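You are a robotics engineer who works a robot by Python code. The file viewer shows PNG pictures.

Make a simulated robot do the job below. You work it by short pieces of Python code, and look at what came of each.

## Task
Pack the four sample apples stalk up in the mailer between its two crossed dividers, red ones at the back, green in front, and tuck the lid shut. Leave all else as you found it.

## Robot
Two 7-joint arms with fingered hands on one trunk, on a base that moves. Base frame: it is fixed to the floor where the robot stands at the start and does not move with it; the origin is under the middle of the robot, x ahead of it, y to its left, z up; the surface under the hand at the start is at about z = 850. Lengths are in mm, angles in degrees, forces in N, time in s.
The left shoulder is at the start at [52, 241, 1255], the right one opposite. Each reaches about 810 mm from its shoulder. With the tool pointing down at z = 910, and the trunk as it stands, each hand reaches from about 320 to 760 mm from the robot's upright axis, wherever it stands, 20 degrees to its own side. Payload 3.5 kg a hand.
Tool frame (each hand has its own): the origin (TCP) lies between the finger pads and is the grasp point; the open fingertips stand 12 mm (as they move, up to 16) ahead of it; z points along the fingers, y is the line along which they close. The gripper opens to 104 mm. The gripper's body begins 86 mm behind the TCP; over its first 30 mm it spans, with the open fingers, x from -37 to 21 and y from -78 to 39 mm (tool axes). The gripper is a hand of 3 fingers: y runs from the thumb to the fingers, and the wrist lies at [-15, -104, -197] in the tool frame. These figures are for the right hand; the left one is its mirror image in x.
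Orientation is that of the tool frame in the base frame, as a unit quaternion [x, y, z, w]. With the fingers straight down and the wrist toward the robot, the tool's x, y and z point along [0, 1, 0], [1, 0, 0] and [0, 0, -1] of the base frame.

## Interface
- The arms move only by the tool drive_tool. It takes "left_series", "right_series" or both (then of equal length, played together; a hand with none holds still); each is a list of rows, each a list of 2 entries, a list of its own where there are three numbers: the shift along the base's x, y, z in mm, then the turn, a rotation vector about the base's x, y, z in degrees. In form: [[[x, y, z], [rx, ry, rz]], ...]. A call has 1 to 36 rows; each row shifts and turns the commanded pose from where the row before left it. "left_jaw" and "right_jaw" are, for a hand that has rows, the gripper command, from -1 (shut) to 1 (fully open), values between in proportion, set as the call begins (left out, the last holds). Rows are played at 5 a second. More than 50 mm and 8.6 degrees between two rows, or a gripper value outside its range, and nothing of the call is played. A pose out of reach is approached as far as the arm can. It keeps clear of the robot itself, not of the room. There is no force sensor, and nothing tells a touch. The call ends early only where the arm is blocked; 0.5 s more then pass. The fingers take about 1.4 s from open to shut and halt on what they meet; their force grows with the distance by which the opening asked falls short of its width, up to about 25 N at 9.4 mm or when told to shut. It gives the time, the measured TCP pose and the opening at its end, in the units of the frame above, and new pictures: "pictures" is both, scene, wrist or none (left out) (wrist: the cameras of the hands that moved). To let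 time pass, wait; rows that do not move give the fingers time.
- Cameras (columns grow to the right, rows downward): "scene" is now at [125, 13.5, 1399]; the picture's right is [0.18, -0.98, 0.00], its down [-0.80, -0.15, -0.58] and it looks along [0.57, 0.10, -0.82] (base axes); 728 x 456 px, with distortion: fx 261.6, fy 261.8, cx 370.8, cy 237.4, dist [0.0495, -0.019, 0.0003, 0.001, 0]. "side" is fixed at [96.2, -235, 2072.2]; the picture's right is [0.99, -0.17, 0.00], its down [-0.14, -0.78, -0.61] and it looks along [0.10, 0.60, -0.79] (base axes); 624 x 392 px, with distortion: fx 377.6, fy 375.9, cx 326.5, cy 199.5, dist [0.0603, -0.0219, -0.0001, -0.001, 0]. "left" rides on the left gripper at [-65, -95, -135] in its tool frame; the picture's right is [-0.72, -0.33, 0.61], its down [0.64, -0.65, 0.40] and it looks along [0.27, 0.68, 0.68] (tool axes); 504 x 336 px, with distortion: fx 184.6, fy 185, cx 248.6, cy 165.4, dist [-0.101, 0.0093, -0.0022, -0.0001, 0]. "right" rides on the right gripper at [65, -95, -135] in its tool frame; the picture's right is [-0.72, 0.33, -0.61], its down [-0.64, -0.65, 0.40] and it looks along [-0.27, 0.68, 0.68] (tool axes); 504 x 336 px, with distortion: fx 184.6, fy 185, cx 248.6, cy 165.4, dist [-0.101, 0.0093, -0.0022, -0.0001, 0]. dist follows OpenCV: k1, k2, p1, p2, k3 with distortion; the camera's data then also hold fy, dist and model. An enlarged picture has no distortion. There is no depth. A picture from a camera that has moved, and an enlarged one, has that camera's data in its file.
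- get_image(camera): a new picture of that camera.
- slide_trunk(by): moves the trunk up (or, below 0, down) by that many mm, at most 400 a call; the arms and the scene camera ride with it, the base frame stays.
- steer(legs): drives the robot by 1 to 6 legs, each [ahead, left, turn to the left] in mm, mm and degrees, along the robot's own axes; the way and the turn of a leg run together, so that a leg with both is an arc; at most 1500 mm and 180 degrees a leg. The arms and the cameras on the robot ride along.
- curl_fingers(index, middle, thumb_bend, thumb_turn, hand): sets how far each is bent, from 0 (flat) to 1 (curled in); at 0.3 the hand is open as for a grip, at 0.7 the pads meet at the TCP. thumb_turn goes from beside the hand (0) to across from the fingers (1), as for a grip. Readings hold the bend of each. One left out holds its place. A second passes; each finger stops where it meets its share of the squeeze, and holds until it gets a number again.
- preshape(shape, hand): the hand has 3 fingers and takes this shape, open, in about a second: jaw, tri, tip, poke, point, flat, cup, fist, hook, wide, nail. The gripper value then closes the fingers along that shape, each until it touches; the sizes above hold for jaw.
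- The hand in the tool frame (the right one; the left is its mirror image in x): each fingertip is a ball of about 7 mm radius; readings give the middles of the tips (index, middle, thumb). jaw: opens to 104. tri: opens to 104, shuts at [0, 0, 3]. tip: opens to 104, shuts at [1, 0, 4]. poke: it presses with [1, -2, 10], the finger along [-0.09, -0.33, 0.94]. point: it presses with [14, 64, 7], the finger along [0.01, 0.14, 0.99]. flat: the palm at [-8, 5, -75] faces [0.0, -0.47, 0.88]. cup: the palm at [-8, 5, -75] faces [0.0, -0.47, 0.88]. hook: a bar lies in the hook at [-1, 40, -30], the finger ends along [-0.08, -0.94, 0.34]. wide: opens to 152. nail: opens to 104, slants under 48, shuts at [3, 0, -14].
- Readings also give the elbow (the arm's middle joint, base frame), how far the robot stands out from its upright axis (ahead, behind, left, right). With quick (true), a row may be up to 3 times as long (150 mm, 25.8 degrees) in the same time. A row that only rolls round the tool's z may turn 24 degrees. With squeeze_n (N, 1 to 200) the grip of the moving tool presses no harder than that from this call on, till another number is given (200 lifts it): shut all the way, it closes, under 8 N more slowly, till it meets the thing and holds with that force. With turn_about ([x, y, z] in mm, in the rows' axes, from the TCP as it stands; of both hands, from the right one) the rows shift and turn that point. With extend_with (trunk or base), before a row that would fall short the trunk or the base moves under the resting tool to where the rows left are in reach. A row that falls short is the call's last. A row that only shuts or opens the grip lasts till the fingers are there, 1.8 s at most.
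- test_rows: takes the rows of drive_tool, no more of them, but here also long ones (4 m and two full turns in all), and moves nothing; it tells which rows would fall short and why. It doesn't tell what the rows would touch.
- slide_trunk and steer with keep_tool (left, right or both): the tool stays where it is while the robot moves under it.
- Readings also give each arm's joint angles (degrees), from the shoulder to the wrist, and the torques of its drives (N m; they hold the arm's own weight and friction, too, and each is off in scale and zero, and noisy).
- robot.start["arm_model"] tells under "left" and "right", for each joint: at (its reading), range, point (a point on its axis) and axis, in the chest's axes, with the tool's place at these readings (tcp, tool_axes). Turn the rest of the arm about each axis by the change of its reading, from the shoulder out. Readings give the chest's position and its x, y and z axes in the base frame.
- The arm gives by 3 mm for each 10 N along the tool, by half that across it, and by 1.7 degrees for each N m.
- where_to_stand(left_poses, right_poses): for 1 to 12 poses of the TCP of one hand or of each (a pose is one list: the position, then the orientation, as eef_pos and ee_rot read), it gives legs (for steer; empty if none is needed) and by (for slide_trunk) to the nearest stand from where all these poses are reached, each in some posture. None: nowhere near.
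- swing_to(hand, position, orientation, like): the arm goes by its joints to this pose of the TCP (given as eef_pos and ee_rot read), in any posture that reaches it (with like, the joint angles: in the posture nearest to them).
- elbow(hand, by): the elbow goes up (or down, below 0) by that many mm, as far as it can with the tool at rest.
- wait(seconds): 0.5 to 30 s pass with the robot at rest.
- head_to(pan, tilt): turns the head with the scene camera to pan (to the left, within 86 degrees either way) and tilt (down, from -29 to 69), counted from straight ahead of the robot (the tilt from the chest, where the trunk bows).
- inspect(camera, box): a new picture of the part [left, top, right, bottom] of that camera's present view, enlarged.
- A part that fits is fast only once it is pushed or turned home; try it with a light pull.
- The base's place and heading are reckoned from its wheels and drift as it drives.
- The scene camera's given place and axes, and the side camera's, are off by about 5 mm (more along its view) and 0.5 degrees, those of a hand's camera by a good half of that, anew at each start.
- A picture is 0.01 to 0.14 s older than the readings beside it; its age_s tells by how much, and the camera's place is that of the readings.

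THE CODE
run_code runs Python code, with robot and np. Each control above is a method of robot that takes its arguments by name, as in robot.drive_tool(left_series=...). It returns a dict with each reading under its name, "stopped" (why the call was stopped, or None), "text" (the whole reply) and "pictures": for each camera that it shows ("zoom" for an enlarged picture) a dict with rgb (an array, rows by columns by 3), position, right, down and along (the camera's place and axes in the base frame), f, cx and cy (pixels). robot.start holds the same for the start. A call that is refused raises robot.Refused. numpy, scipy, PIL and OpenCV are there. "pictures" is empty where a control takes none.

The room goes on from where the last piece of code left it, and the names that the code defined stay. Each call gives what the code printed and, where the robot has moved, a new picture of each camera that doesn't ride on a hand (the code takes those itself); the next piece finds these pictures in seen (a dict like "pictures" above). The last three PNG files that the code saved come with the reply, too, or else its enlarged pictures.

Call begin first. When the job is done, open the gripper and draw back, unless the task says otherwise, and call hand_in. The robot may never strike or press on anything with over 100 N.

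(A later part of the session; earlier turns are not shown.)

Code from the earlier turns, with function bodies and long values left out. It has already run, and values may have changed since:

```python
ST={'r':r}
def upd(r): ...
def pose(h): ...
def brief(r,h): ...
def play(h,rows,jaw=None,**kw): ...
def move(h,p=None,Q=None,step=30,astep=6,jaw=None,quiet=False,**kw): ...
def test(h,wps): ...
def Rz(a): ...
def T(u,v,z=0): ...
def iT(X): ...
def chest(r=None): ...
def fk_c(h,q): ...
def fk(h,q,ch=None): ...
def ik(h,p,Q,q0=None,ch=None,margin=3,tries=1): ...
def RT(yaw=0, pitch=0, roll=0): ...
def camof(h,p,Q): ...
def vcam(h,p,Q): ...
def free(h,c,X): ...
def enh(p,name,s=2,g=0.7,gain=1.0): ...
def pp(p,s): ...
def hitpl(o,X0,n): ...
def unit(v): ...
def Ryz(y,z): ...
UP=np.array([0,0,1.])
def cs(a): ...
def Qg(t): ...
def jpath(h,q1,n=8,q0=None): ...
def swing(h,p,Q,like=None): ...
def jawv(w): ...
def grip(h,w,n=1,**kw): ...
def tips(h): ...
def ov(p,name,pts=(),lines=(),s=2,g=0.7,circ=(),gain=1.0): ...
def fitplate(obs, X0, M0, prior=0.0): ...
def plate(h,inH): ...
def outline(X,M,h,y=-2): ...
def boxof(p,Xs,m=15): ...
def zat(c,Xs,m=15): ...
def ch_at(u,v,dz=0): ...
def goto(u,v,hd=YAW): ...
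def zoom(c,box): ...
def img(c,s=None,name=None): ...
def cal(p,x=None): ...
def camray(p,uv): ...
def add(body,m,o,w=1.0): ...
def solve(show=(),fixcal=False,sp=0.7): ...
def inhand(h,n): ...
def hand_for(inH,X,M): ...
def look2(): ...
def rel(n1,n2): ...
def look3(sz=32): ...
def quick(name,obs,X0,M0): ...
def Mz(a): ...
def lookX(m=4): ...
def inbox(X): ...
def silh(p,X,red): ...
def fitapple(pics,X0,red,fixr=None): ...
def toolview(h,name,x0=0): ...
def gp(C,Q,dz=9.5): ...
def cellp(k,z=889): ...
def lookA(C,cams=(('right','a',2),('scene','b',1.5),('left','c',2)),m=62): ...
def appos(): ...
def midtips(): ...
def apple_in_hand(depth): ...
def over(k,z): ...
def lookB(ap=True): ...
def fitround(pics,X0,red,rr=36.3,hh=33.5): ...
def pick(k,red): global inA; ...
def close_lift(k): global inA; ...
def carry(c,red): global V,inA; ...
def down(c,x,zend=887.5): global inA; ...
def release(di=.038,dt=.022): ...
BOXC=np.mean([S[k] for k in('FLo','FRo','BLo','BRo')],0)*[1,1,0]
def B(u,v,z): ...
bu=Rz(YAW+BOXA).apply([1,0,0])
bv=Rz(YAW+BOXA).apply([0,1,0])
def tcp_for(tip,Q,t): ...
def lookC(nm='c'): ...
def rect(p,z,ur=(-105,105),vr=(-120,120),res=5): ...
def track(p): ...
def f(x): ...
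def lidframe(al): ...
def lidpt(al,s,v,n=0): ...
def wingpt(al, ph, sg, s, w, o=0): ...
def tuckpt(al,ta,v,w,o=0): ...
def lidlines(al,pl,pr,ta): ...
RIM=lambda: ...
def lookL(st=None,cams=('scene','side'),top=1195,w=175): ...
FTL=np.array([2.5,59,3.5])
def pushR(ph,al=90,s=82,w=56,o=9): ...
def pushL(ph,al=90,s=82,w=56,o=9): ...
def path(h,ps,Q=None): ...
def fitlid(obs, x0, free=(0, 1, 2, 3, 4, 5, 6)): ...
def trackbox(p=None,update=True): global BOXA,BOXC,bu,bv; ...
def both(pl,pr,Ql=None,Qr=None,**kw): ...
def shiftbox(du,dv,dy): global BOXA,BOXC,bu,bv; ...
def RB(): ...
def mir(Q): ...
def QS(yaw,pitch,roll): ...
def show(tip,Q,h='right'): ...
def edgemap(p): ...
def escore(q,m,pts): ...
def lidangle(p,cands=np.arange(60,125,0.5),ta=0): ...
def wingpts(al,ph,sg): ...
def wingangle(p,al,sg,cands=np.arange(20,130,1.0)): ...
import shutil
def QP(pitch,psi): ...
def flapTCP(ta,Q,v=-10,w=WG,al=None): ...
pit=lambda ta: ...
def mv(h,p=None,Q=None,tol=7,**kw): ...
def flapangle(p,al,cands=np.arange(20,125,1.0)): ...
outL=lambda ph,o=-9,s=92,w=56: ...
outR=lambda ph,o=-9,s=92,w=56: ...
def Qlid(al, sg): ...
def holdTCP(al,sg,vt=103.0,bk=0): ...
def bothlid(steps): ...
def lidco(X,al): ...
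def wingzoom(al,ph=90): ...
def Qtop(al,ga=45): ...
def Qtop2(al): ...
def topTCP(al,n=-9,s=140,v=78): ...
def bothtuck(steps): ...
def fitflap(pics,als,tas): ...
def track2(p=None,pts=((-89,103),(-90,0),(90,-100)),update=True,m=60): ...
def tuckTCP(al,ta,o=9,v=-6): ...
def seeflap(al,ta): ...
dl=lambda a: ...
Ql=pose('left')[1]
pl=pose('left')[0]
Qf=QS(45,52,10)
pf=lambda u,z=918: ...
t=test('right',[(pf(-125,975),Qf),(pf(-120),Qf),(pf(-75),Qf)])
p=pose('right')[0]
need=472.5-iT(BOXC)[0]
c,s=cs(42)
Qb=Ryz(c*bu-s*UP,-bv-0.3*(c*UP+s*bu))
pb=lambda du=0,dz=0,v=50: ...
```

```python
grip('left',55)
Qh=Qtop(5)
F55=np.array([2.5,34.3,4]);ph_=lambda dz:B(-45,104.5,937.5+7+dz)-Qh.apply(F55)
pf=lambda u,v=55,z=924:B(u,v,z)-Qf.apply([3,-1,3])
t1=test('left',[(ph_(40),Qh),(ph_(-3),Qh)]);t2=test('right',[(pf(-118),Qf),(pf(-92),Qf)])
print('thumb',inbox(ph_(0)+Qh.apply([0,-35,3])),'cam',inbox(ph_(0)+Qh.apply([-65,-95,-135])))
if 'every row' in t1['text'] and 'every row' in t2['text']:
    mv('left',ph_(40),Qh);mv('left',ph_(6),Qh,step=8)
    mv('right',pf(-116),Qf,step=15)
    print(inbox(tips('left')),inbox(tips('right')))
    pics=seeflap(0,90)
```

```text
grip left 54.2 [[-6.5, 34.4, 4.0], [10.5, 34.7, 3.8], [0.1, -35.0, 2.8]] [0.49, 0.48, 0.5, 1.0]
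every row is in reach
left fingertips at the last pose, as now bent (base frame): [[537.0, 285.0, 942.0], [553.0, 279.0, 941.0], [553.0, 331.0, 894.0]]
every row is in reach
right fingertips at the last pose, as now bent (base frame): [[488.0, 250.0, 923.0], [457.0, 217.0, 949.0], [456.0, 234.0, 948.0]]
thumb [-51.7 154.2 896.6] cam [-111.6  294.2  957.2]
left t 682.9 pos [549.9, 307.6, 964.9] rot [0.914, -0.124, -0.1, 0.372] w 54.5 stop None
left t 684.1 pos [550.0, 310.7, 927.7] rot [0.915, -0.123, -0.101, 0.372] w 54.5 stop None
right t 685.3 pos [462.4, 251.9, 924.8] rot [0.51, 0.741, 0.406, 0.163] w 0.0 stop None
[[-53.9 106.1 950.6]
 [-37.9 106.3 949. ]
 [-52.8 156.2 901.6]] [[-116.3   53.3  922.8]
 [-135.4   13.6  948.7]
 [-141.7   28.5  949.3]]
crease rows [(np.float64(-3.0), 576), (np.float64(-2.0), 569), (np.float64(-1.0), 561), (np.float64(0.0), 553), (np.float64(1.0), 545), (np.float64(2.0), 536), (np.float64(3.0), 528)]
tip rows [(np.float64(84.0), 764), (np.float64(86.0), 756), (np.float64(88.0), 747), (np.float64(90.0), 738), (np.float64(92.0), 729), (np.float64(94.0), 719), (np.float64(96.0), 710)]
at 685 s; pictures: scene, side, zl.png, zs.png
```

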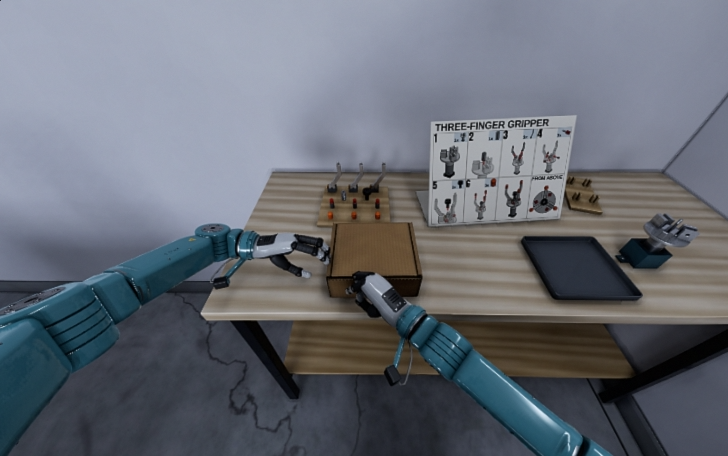

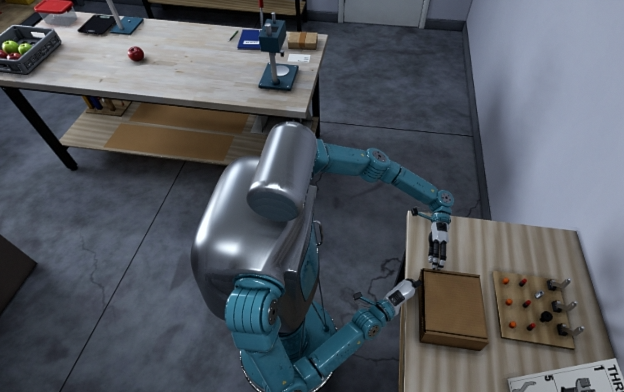

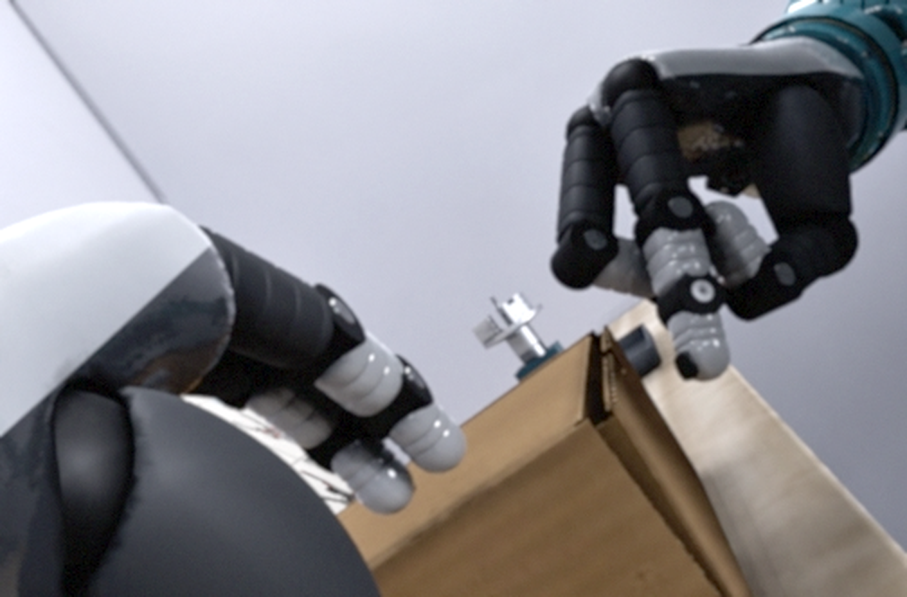

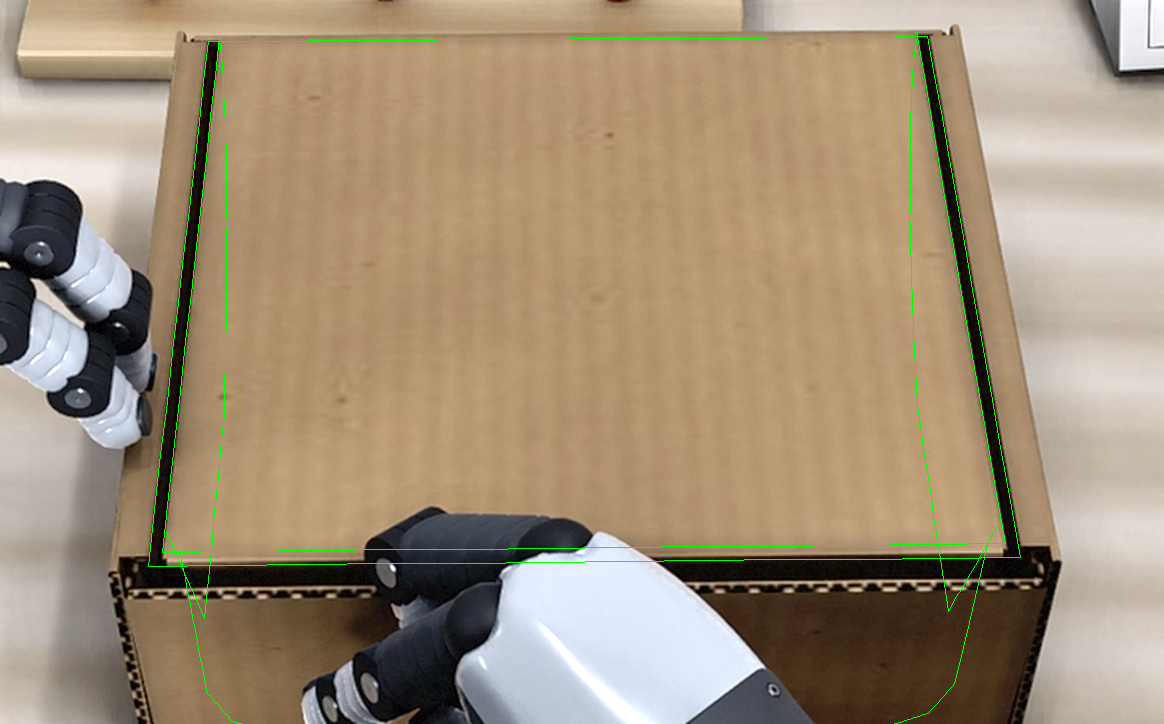

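```python
pl=pose('left')[0]
play('left',path('left',[pl-3*bv,pl-3*bv+[0,0,-3],pl-3*bv+[0,0,-6],pl-3*bv+[0,0,-8.5]],Qh))
print(inbox(tips('left')),ST['r']['left_bend'],ST['r']['left_joint torques'])
mv('right',pf(-94),Qf,step=2.5)
print(inbox(tips('right')),ST['r']['right_bend'])
track2(pts=((-85,-104),(90,-100),(90,100)),update=False)
pics=seeflap(0,90)
```

```text
[[-53.9 103.6 941.7]
 [-37.9 103.8 940.3]
 [-52.4 153.8 892.8]] [0.49, 0.48, 0.5, 1.0] [11.51, 1.56, 3.38, 1.69, 0.68, 0.2, 0.06]
right t 688.8 pos [482.8, 248.4, 925.9] rot [0.509, 0.741, 0.407, 0.161] w 0.0 stop None
[[ -98.1   55.   922.8]
 [-114.8   16.3  949.8]
 [-121.1   31.2  950.4]] [0.72, 0.93, 1.0, 1.0]
box moved [0.3 0. ] -0.0 res 0.1 [(0.96, np.float64(0.2), np.float64(0.0)), (0.99, np.float64(0.4), np.float64(0.0)), (0.68, np.float64(0.8), np.float64(-0.2))] now [471.  342.6] 1.48
crease rows [(np.float64(-3.0), 576), (np.float64(-2.0), 568), (np.float64(-1.0), 560), (np.float64(0.0), 552), (np.float64(1.0), 544), (np.float64(2.0), 536), (np.float64(3.0), 527)]
tip rows [(np.float64(84.0), 764), (np.float64(86.0), 755), (np.float64(88.0), 746), (np.float64(90.0), 737), (np.float64(92.0), 728), (np.float64(94.0), 719), (np.float64(96.0), 709)]
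at 689 s; pictures: scene, side, zl.png, zs.png
```

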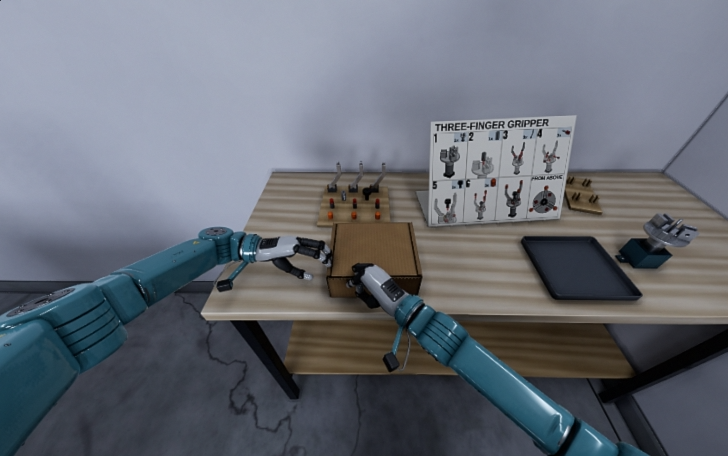

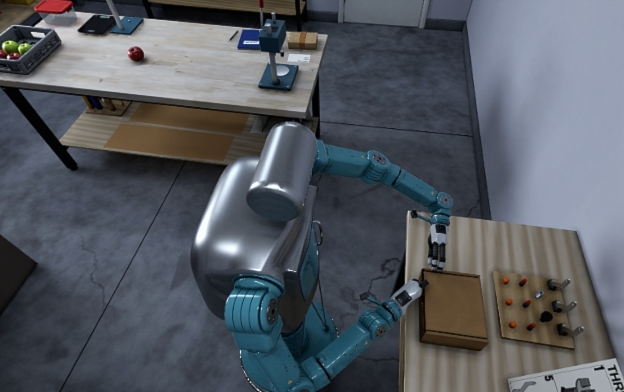

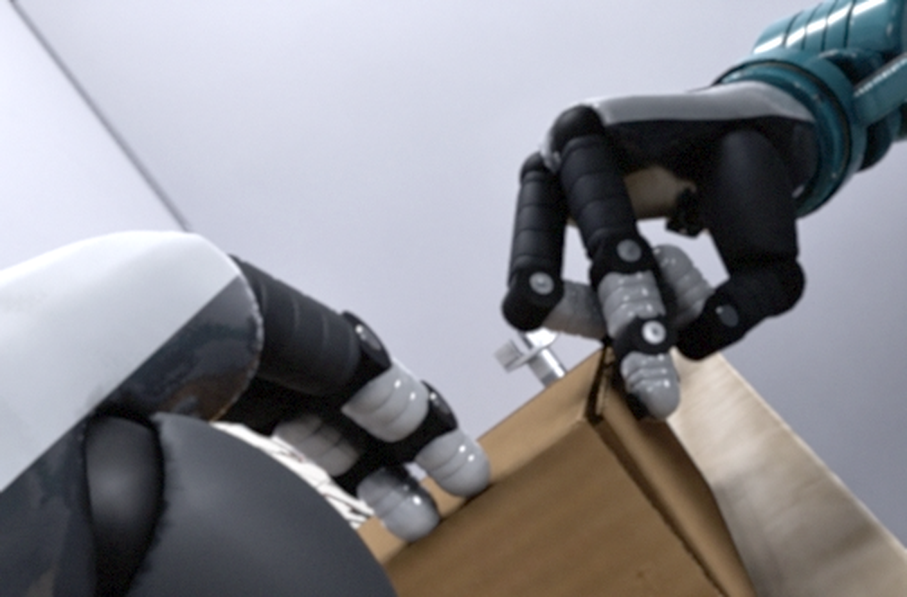

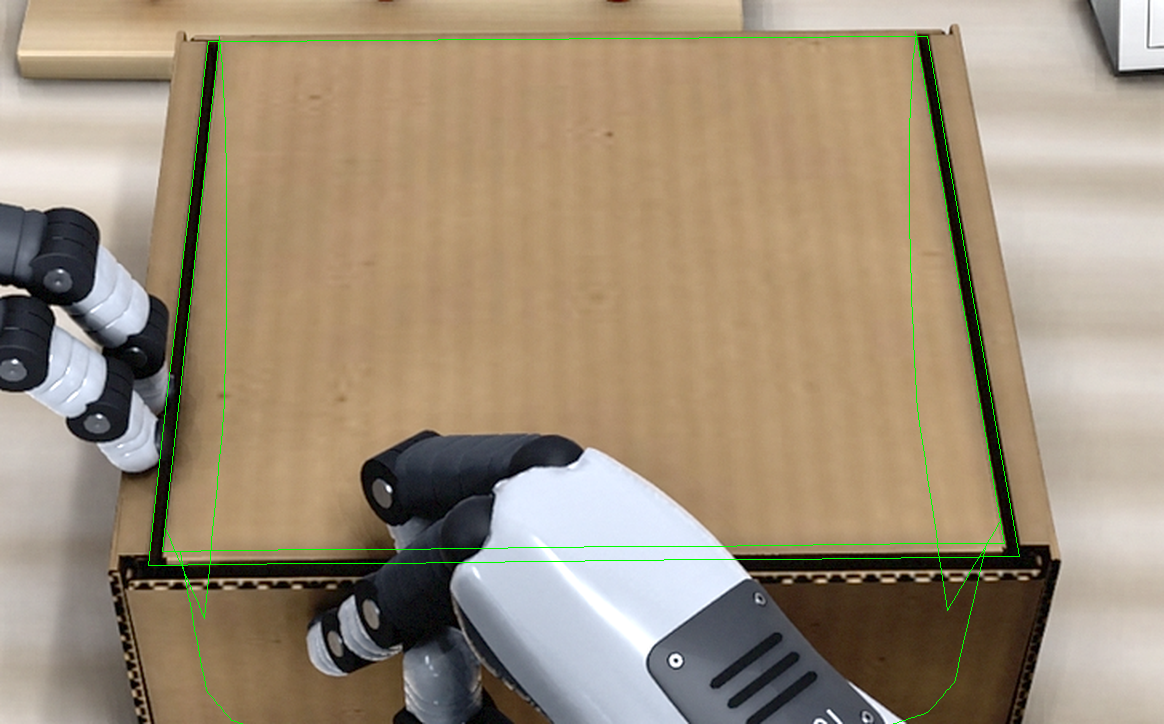

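```python
mv('right',pose('right')[0]+4.5*bu,Qf,step=1.5)
print(inbox(tips('right')),ST['r']['right_bend'])
upd(robot.wait(seconds=3))
pics=seeflap(0,90);shutil.copy('zs.png','held.png')
mv('right',pose('right')[0]-28*bu,Qf,step=4)
upd(robot.wait(seconds=2))
track2(pts=((-85,-104),(90,-100),(90,100)),update=False)
pics=seeflap(0,90)
```

```text
right t 690.1 pos [488.8, 246.9, 924.7] rot [0.506, 0.743, 0.404, 0.166] w 0.0 stop None
[[ -88.3   57.6  923.6]
 [-108.8   16.9  948.7]
 [-115.1   31.8  949.2]] [0.71, 0.93, 1.0, 1.0]
crease rows [(np.float64(-3.0), 576), (np.float64(-2.0), 569), (np.float64(-1.0), 561), (np.float64(0.0), 553), (np.float64(1.0), 545), (np.float64(2.0), 536), (np.float64(3.0), 527)]
tip rows [(np.float64(84.0), 764), (np.float64(86.0), 755), (np.float64(88.0), 747), (np.float64(90.0), 738), (np.float64(92.0), 728), (np.float64(94.0), 719), (np.float64(96.0), 710)]
right t 695.3 pos [462.9, 255.0, 926.6] rot [0.51, 0.741, 0.406, 0.162] w 0.0 stop None
box moved [7.2 0. ] -1.35 res 0.1 [(0.93, np.float64(4.8), np.float64(2.0)), (0.99, np.float64(4.8), np.float64(-2.0)), (0.76, np.float64(9.6), np.float64(-2.2))] now [471.  342.6] 1.48
crease rows [(np.float64(-3.0), 576), (np.float64(-2.0), 568), (np.float64(-1.0), 561), (np.float64(0.0), 553), (np.float64(1.0), 544), (np.float64(2.0), 536), (np.float64(3.0), 527)]
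tip rows [(np.float64(84.0), 764), (np.float64(86.0), 755), (np.float64(88.0), 746), (np.float64(90.0), 737), (np.float64(92.0), 728), (np.float64(94.0), 719), (np.float64(96.0), 709)]
at 697 s; pictures: scene, side, held.png, zl.png, zs.png
```

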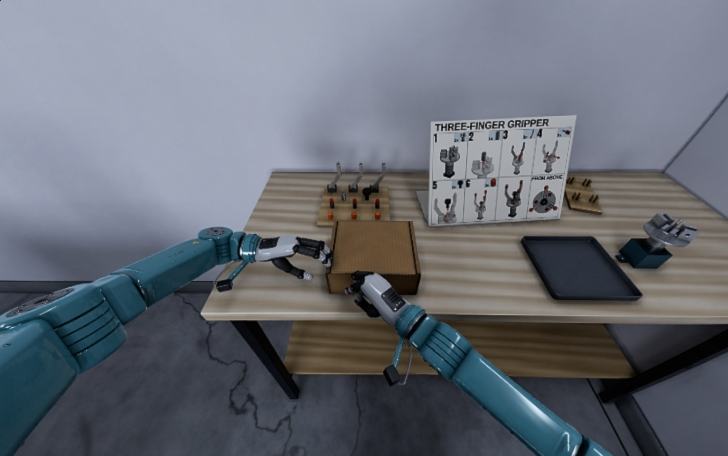

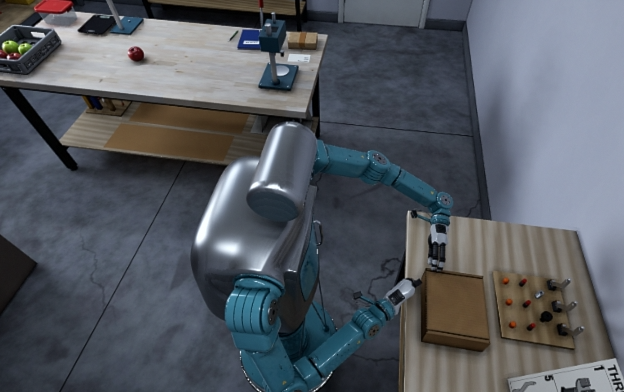

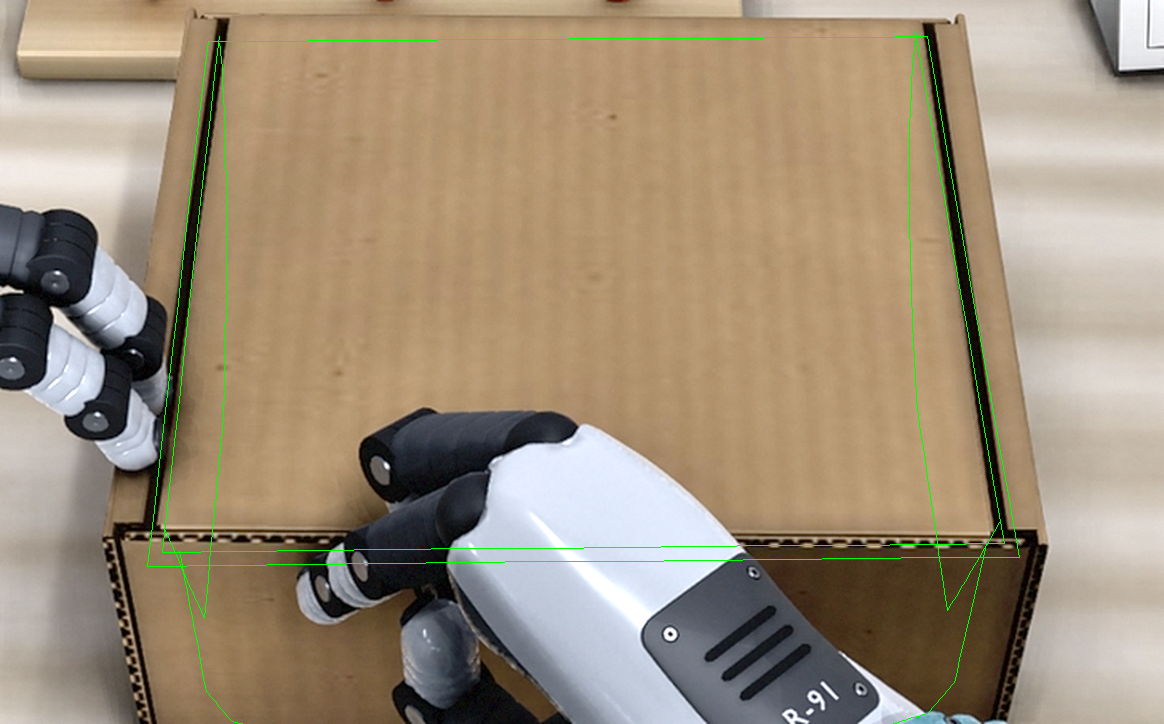

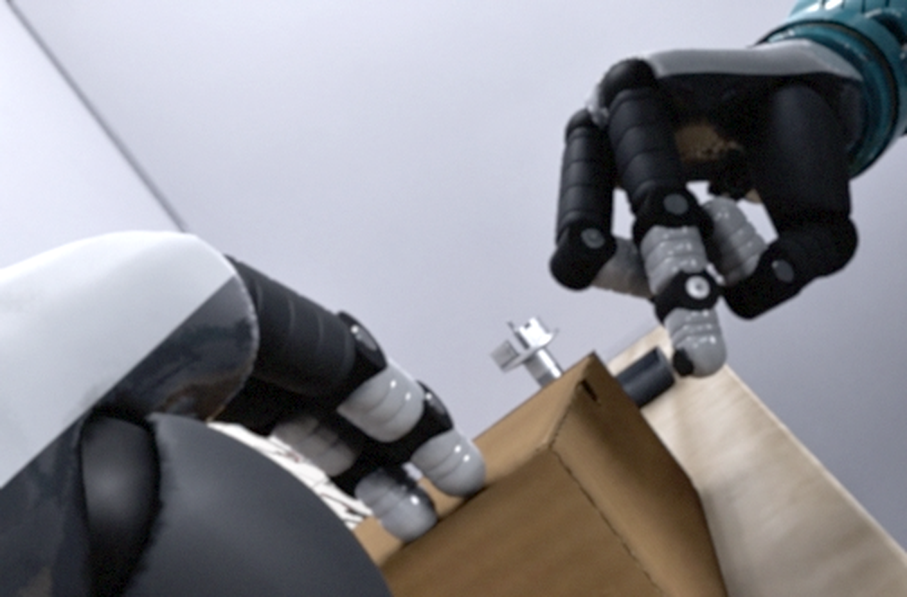

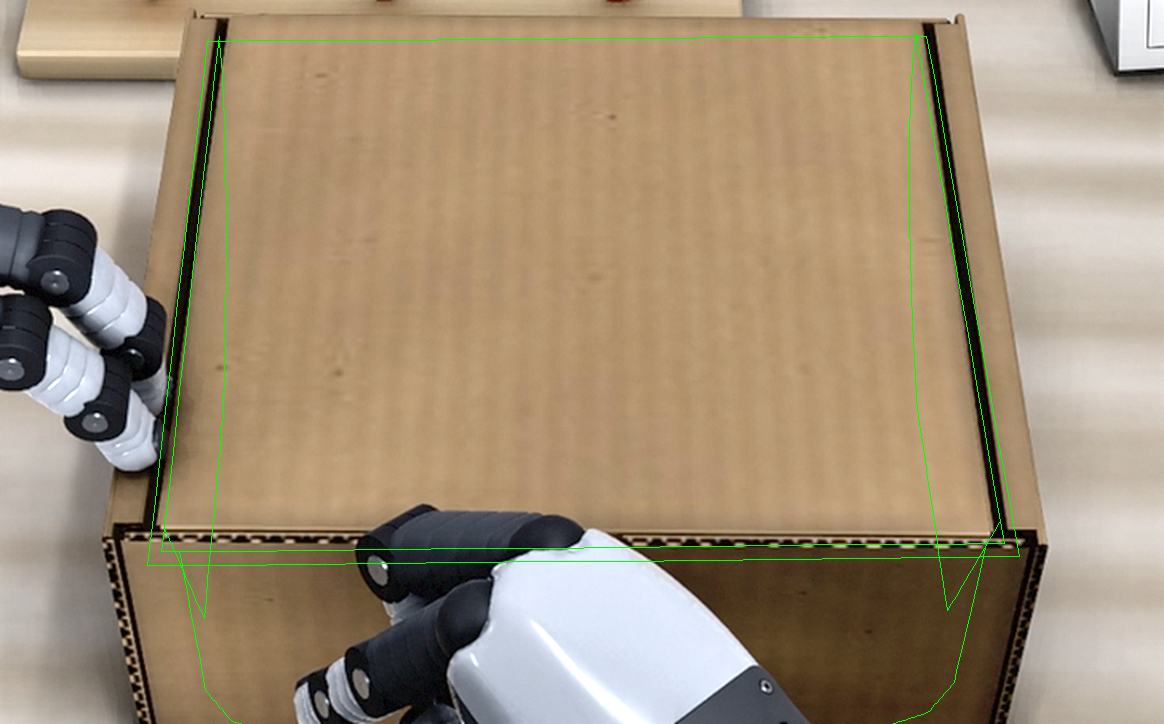

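```python
pl=pose('left')[0]
play('left',path('left',[pl+[0,0,k] for k in(3,7,14,25,40)],Qh))
track2(pts=((-85,-104),(90,-100),(90,100)))
mv('left',pose('left')[0]+110*bv+[0,0,70]-30*bu,None)
mv('right',pose('right')[0]-15*bu+[0,0,70],Qf)
mv('right',B(-110,-210,1040),Qf)
upd(robot.preshape(shape='jaw',hand='right'));grip('right',104);grip('left',104)
upd(robot.wait(seconds=20))
z=zat('scene',[B(a,b,c) for a in(-115,115) for b in(-130,130) for c in(850,945)],2)
ov(cal(z),'final',lines=[],s=1.6)
from PIL import Image
s0=robot.start['pictures']['side']['rgb'];s1=img('side')['rgb']
Image.fromarray(np.vstack([s0,s1])).resize((1092,1372)).save('cmp.png')
ov(cal(zat('left',[B(a,b,c) for a in(-100,100) for b in(-110,110) for c in(850,945)],4)),'zl',lines=[],s=1.8)
print(inbox(tips('left')),inbox(tips('right')))
```

```text
box moved [7.2 0. ] -1.35 res 0.1 [(0.94, np.float64(4.8), np.float64(2.0)), (0.99, np.float64(4.8), np.float64(-2.0)), (0.74, np.float64(9.6), np.float64(-2.2))] now [478.2 342.8] 0.12
left t 700.1 pos [554.8, 420.5, 1031.6] rot [0.915, -0.128, -0.1, 0.369] w 54.8 stop None
right t 701.2 pos [449.3, 256.8, 996.3] rot [0.508, 0.741, 0.407, 0.165] w 0.0 stop None
right t 703.4 pos [391.9, 7.1, 1040.5] rot [0.508, 0.743, 0.404, 0.162] w 0.0 stop None
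grip right 101.0 [[5.9, 57.1, 3.0], [-10.7, 58.7, 4.6], [0.5, -59.2, 1.2]] [0.31, 0.3, 0.32, 0.97]
grip left 99.0 [[-5.0, 58.1, 2.9], [11.1, 58.9, 4.1], [0.4, -59.9, 1.3]] [0.3, 0.3, 0.1, 0.97]
[[ -92.5  192.4 1069.9]
 [ -76.5  191.3 1068.2]
 [ -96.2  277.2  987.8]] [[ -83.  -180.4 1083.4]
 [ -69.9 -190.4 1080.8]
 [-142.9 -226.3  994.7]]
at 730 s; pictures: scene, side, final.png, cmp.png, zl.png
```

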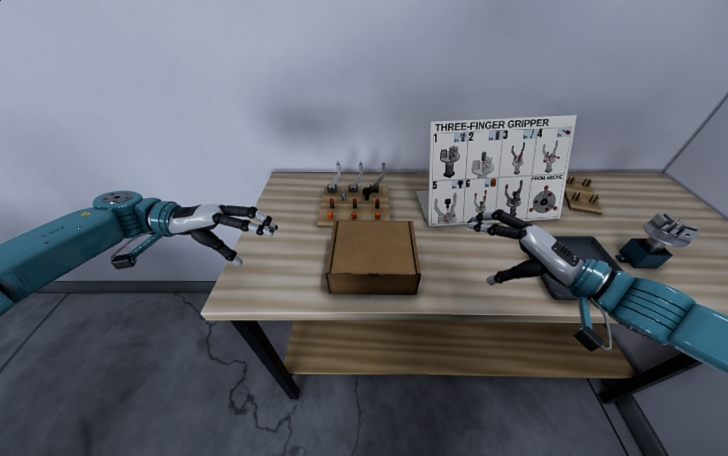

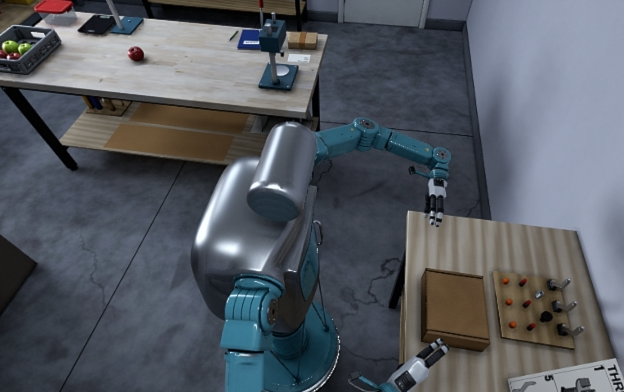

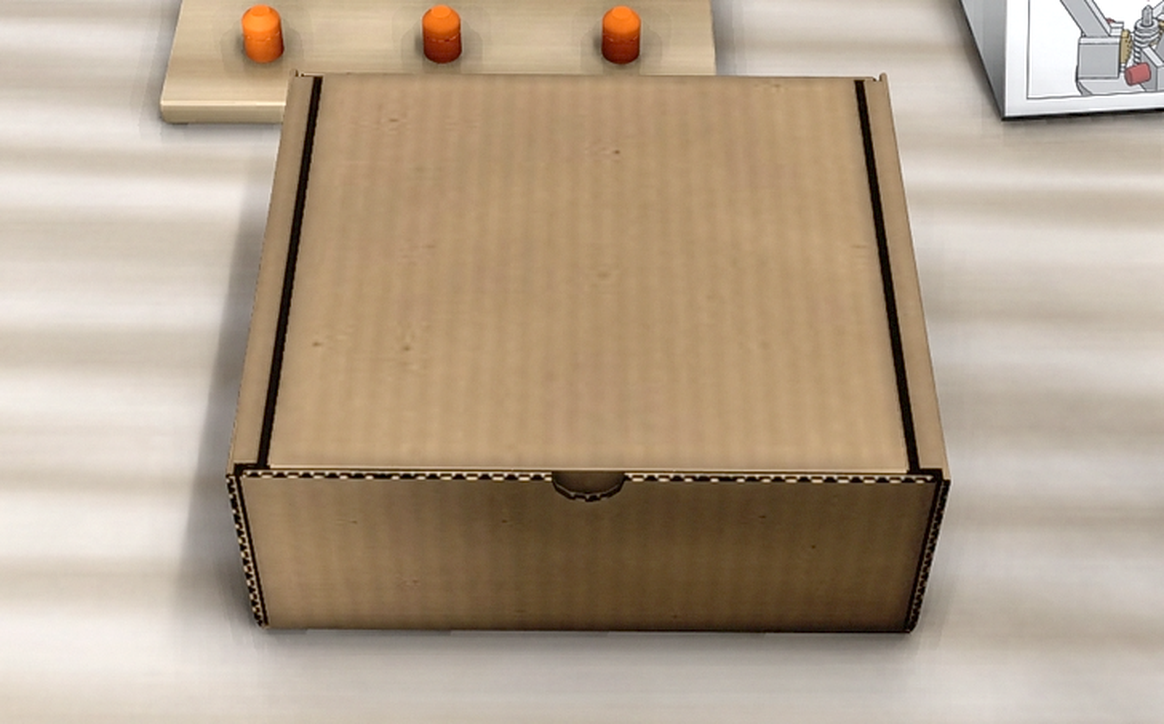

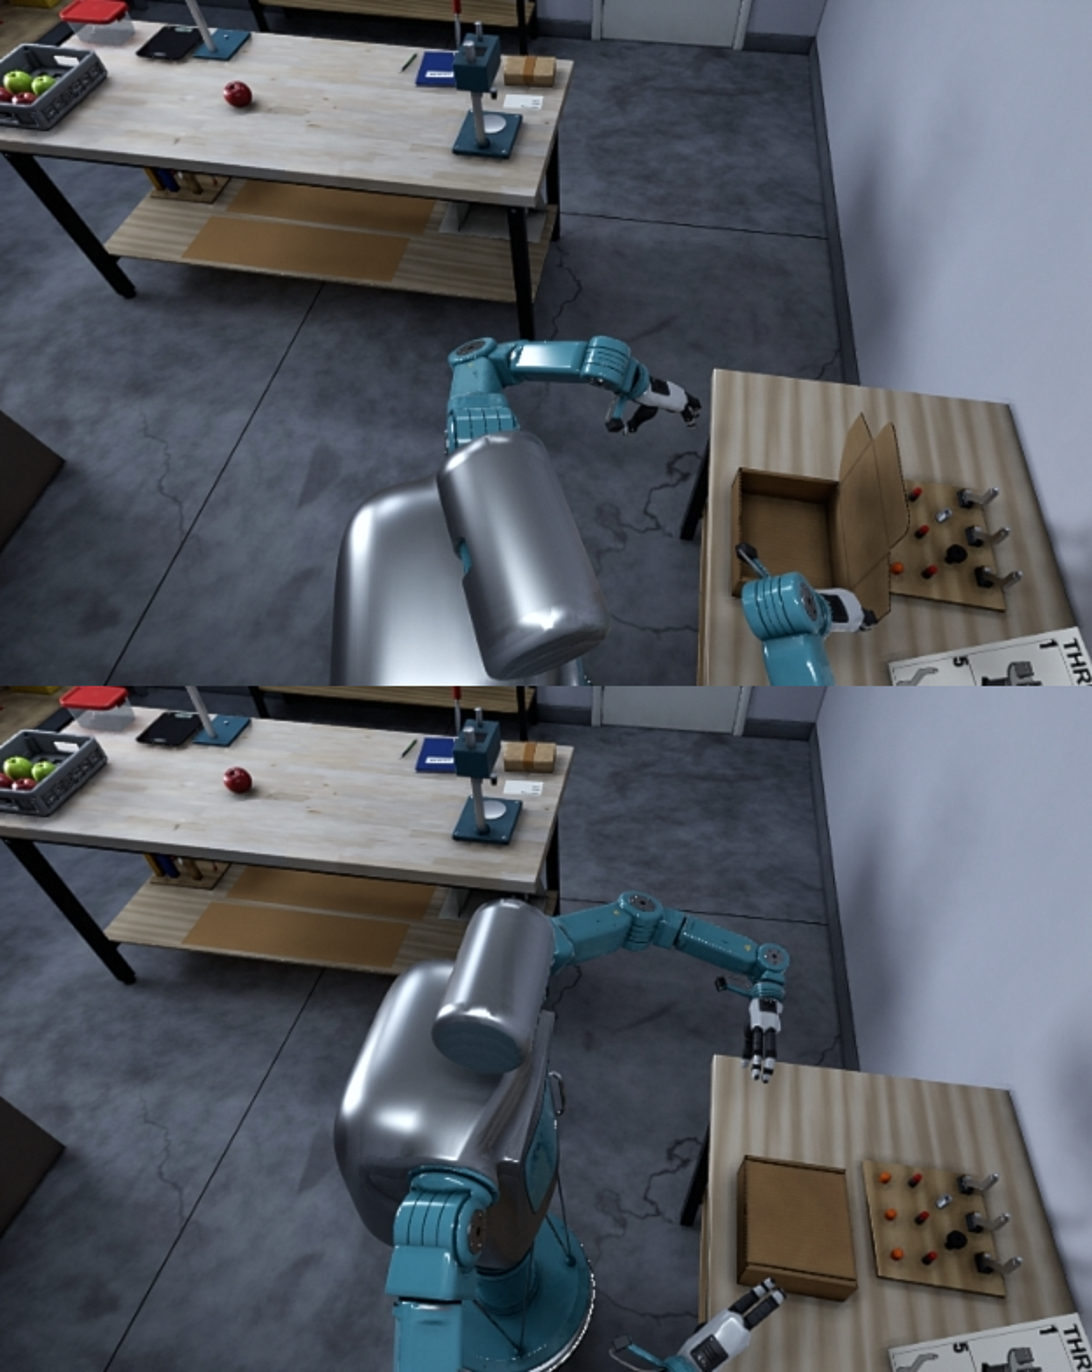

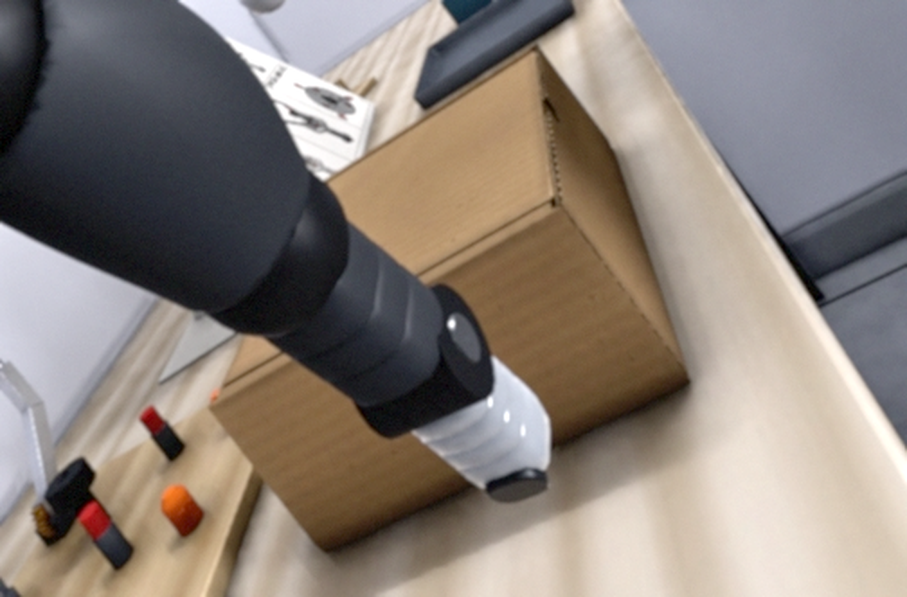

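```python
goto(-230,343)
upd(robot.wait(seconds=5))
z=zat('scene',[B(a,b,c) for a in(-115,115) for b in(-130,130) for c in(850,945)],4)
ov(cal(z),'final',lines=[],s=1.4)
print(ST['r']['left_gripper_width'],ST['r']['right_gripper_width'])
```

```text
base [-233.8  344.9    0. ] -19.4 None
99.0 101.0
at 736 s; pictures: scene, side, final.png
```

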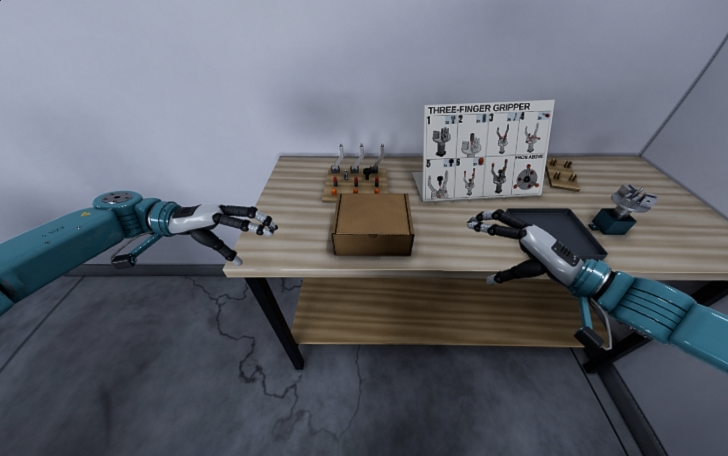

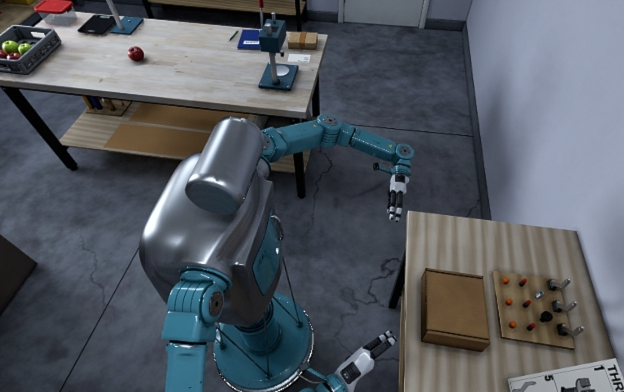

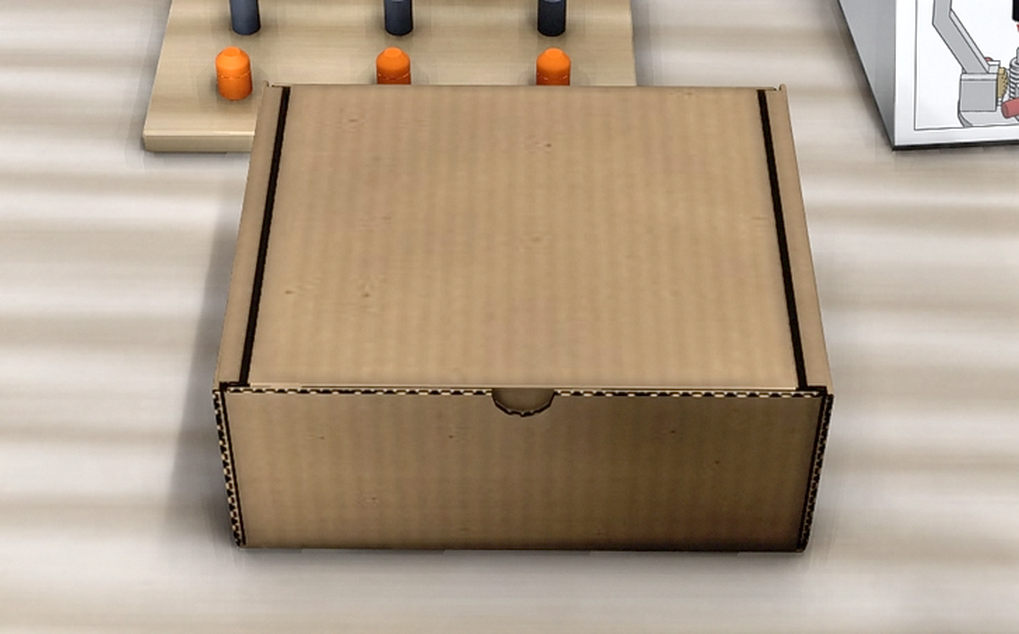

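Request:
hand_in()

```text
Handed in.
```

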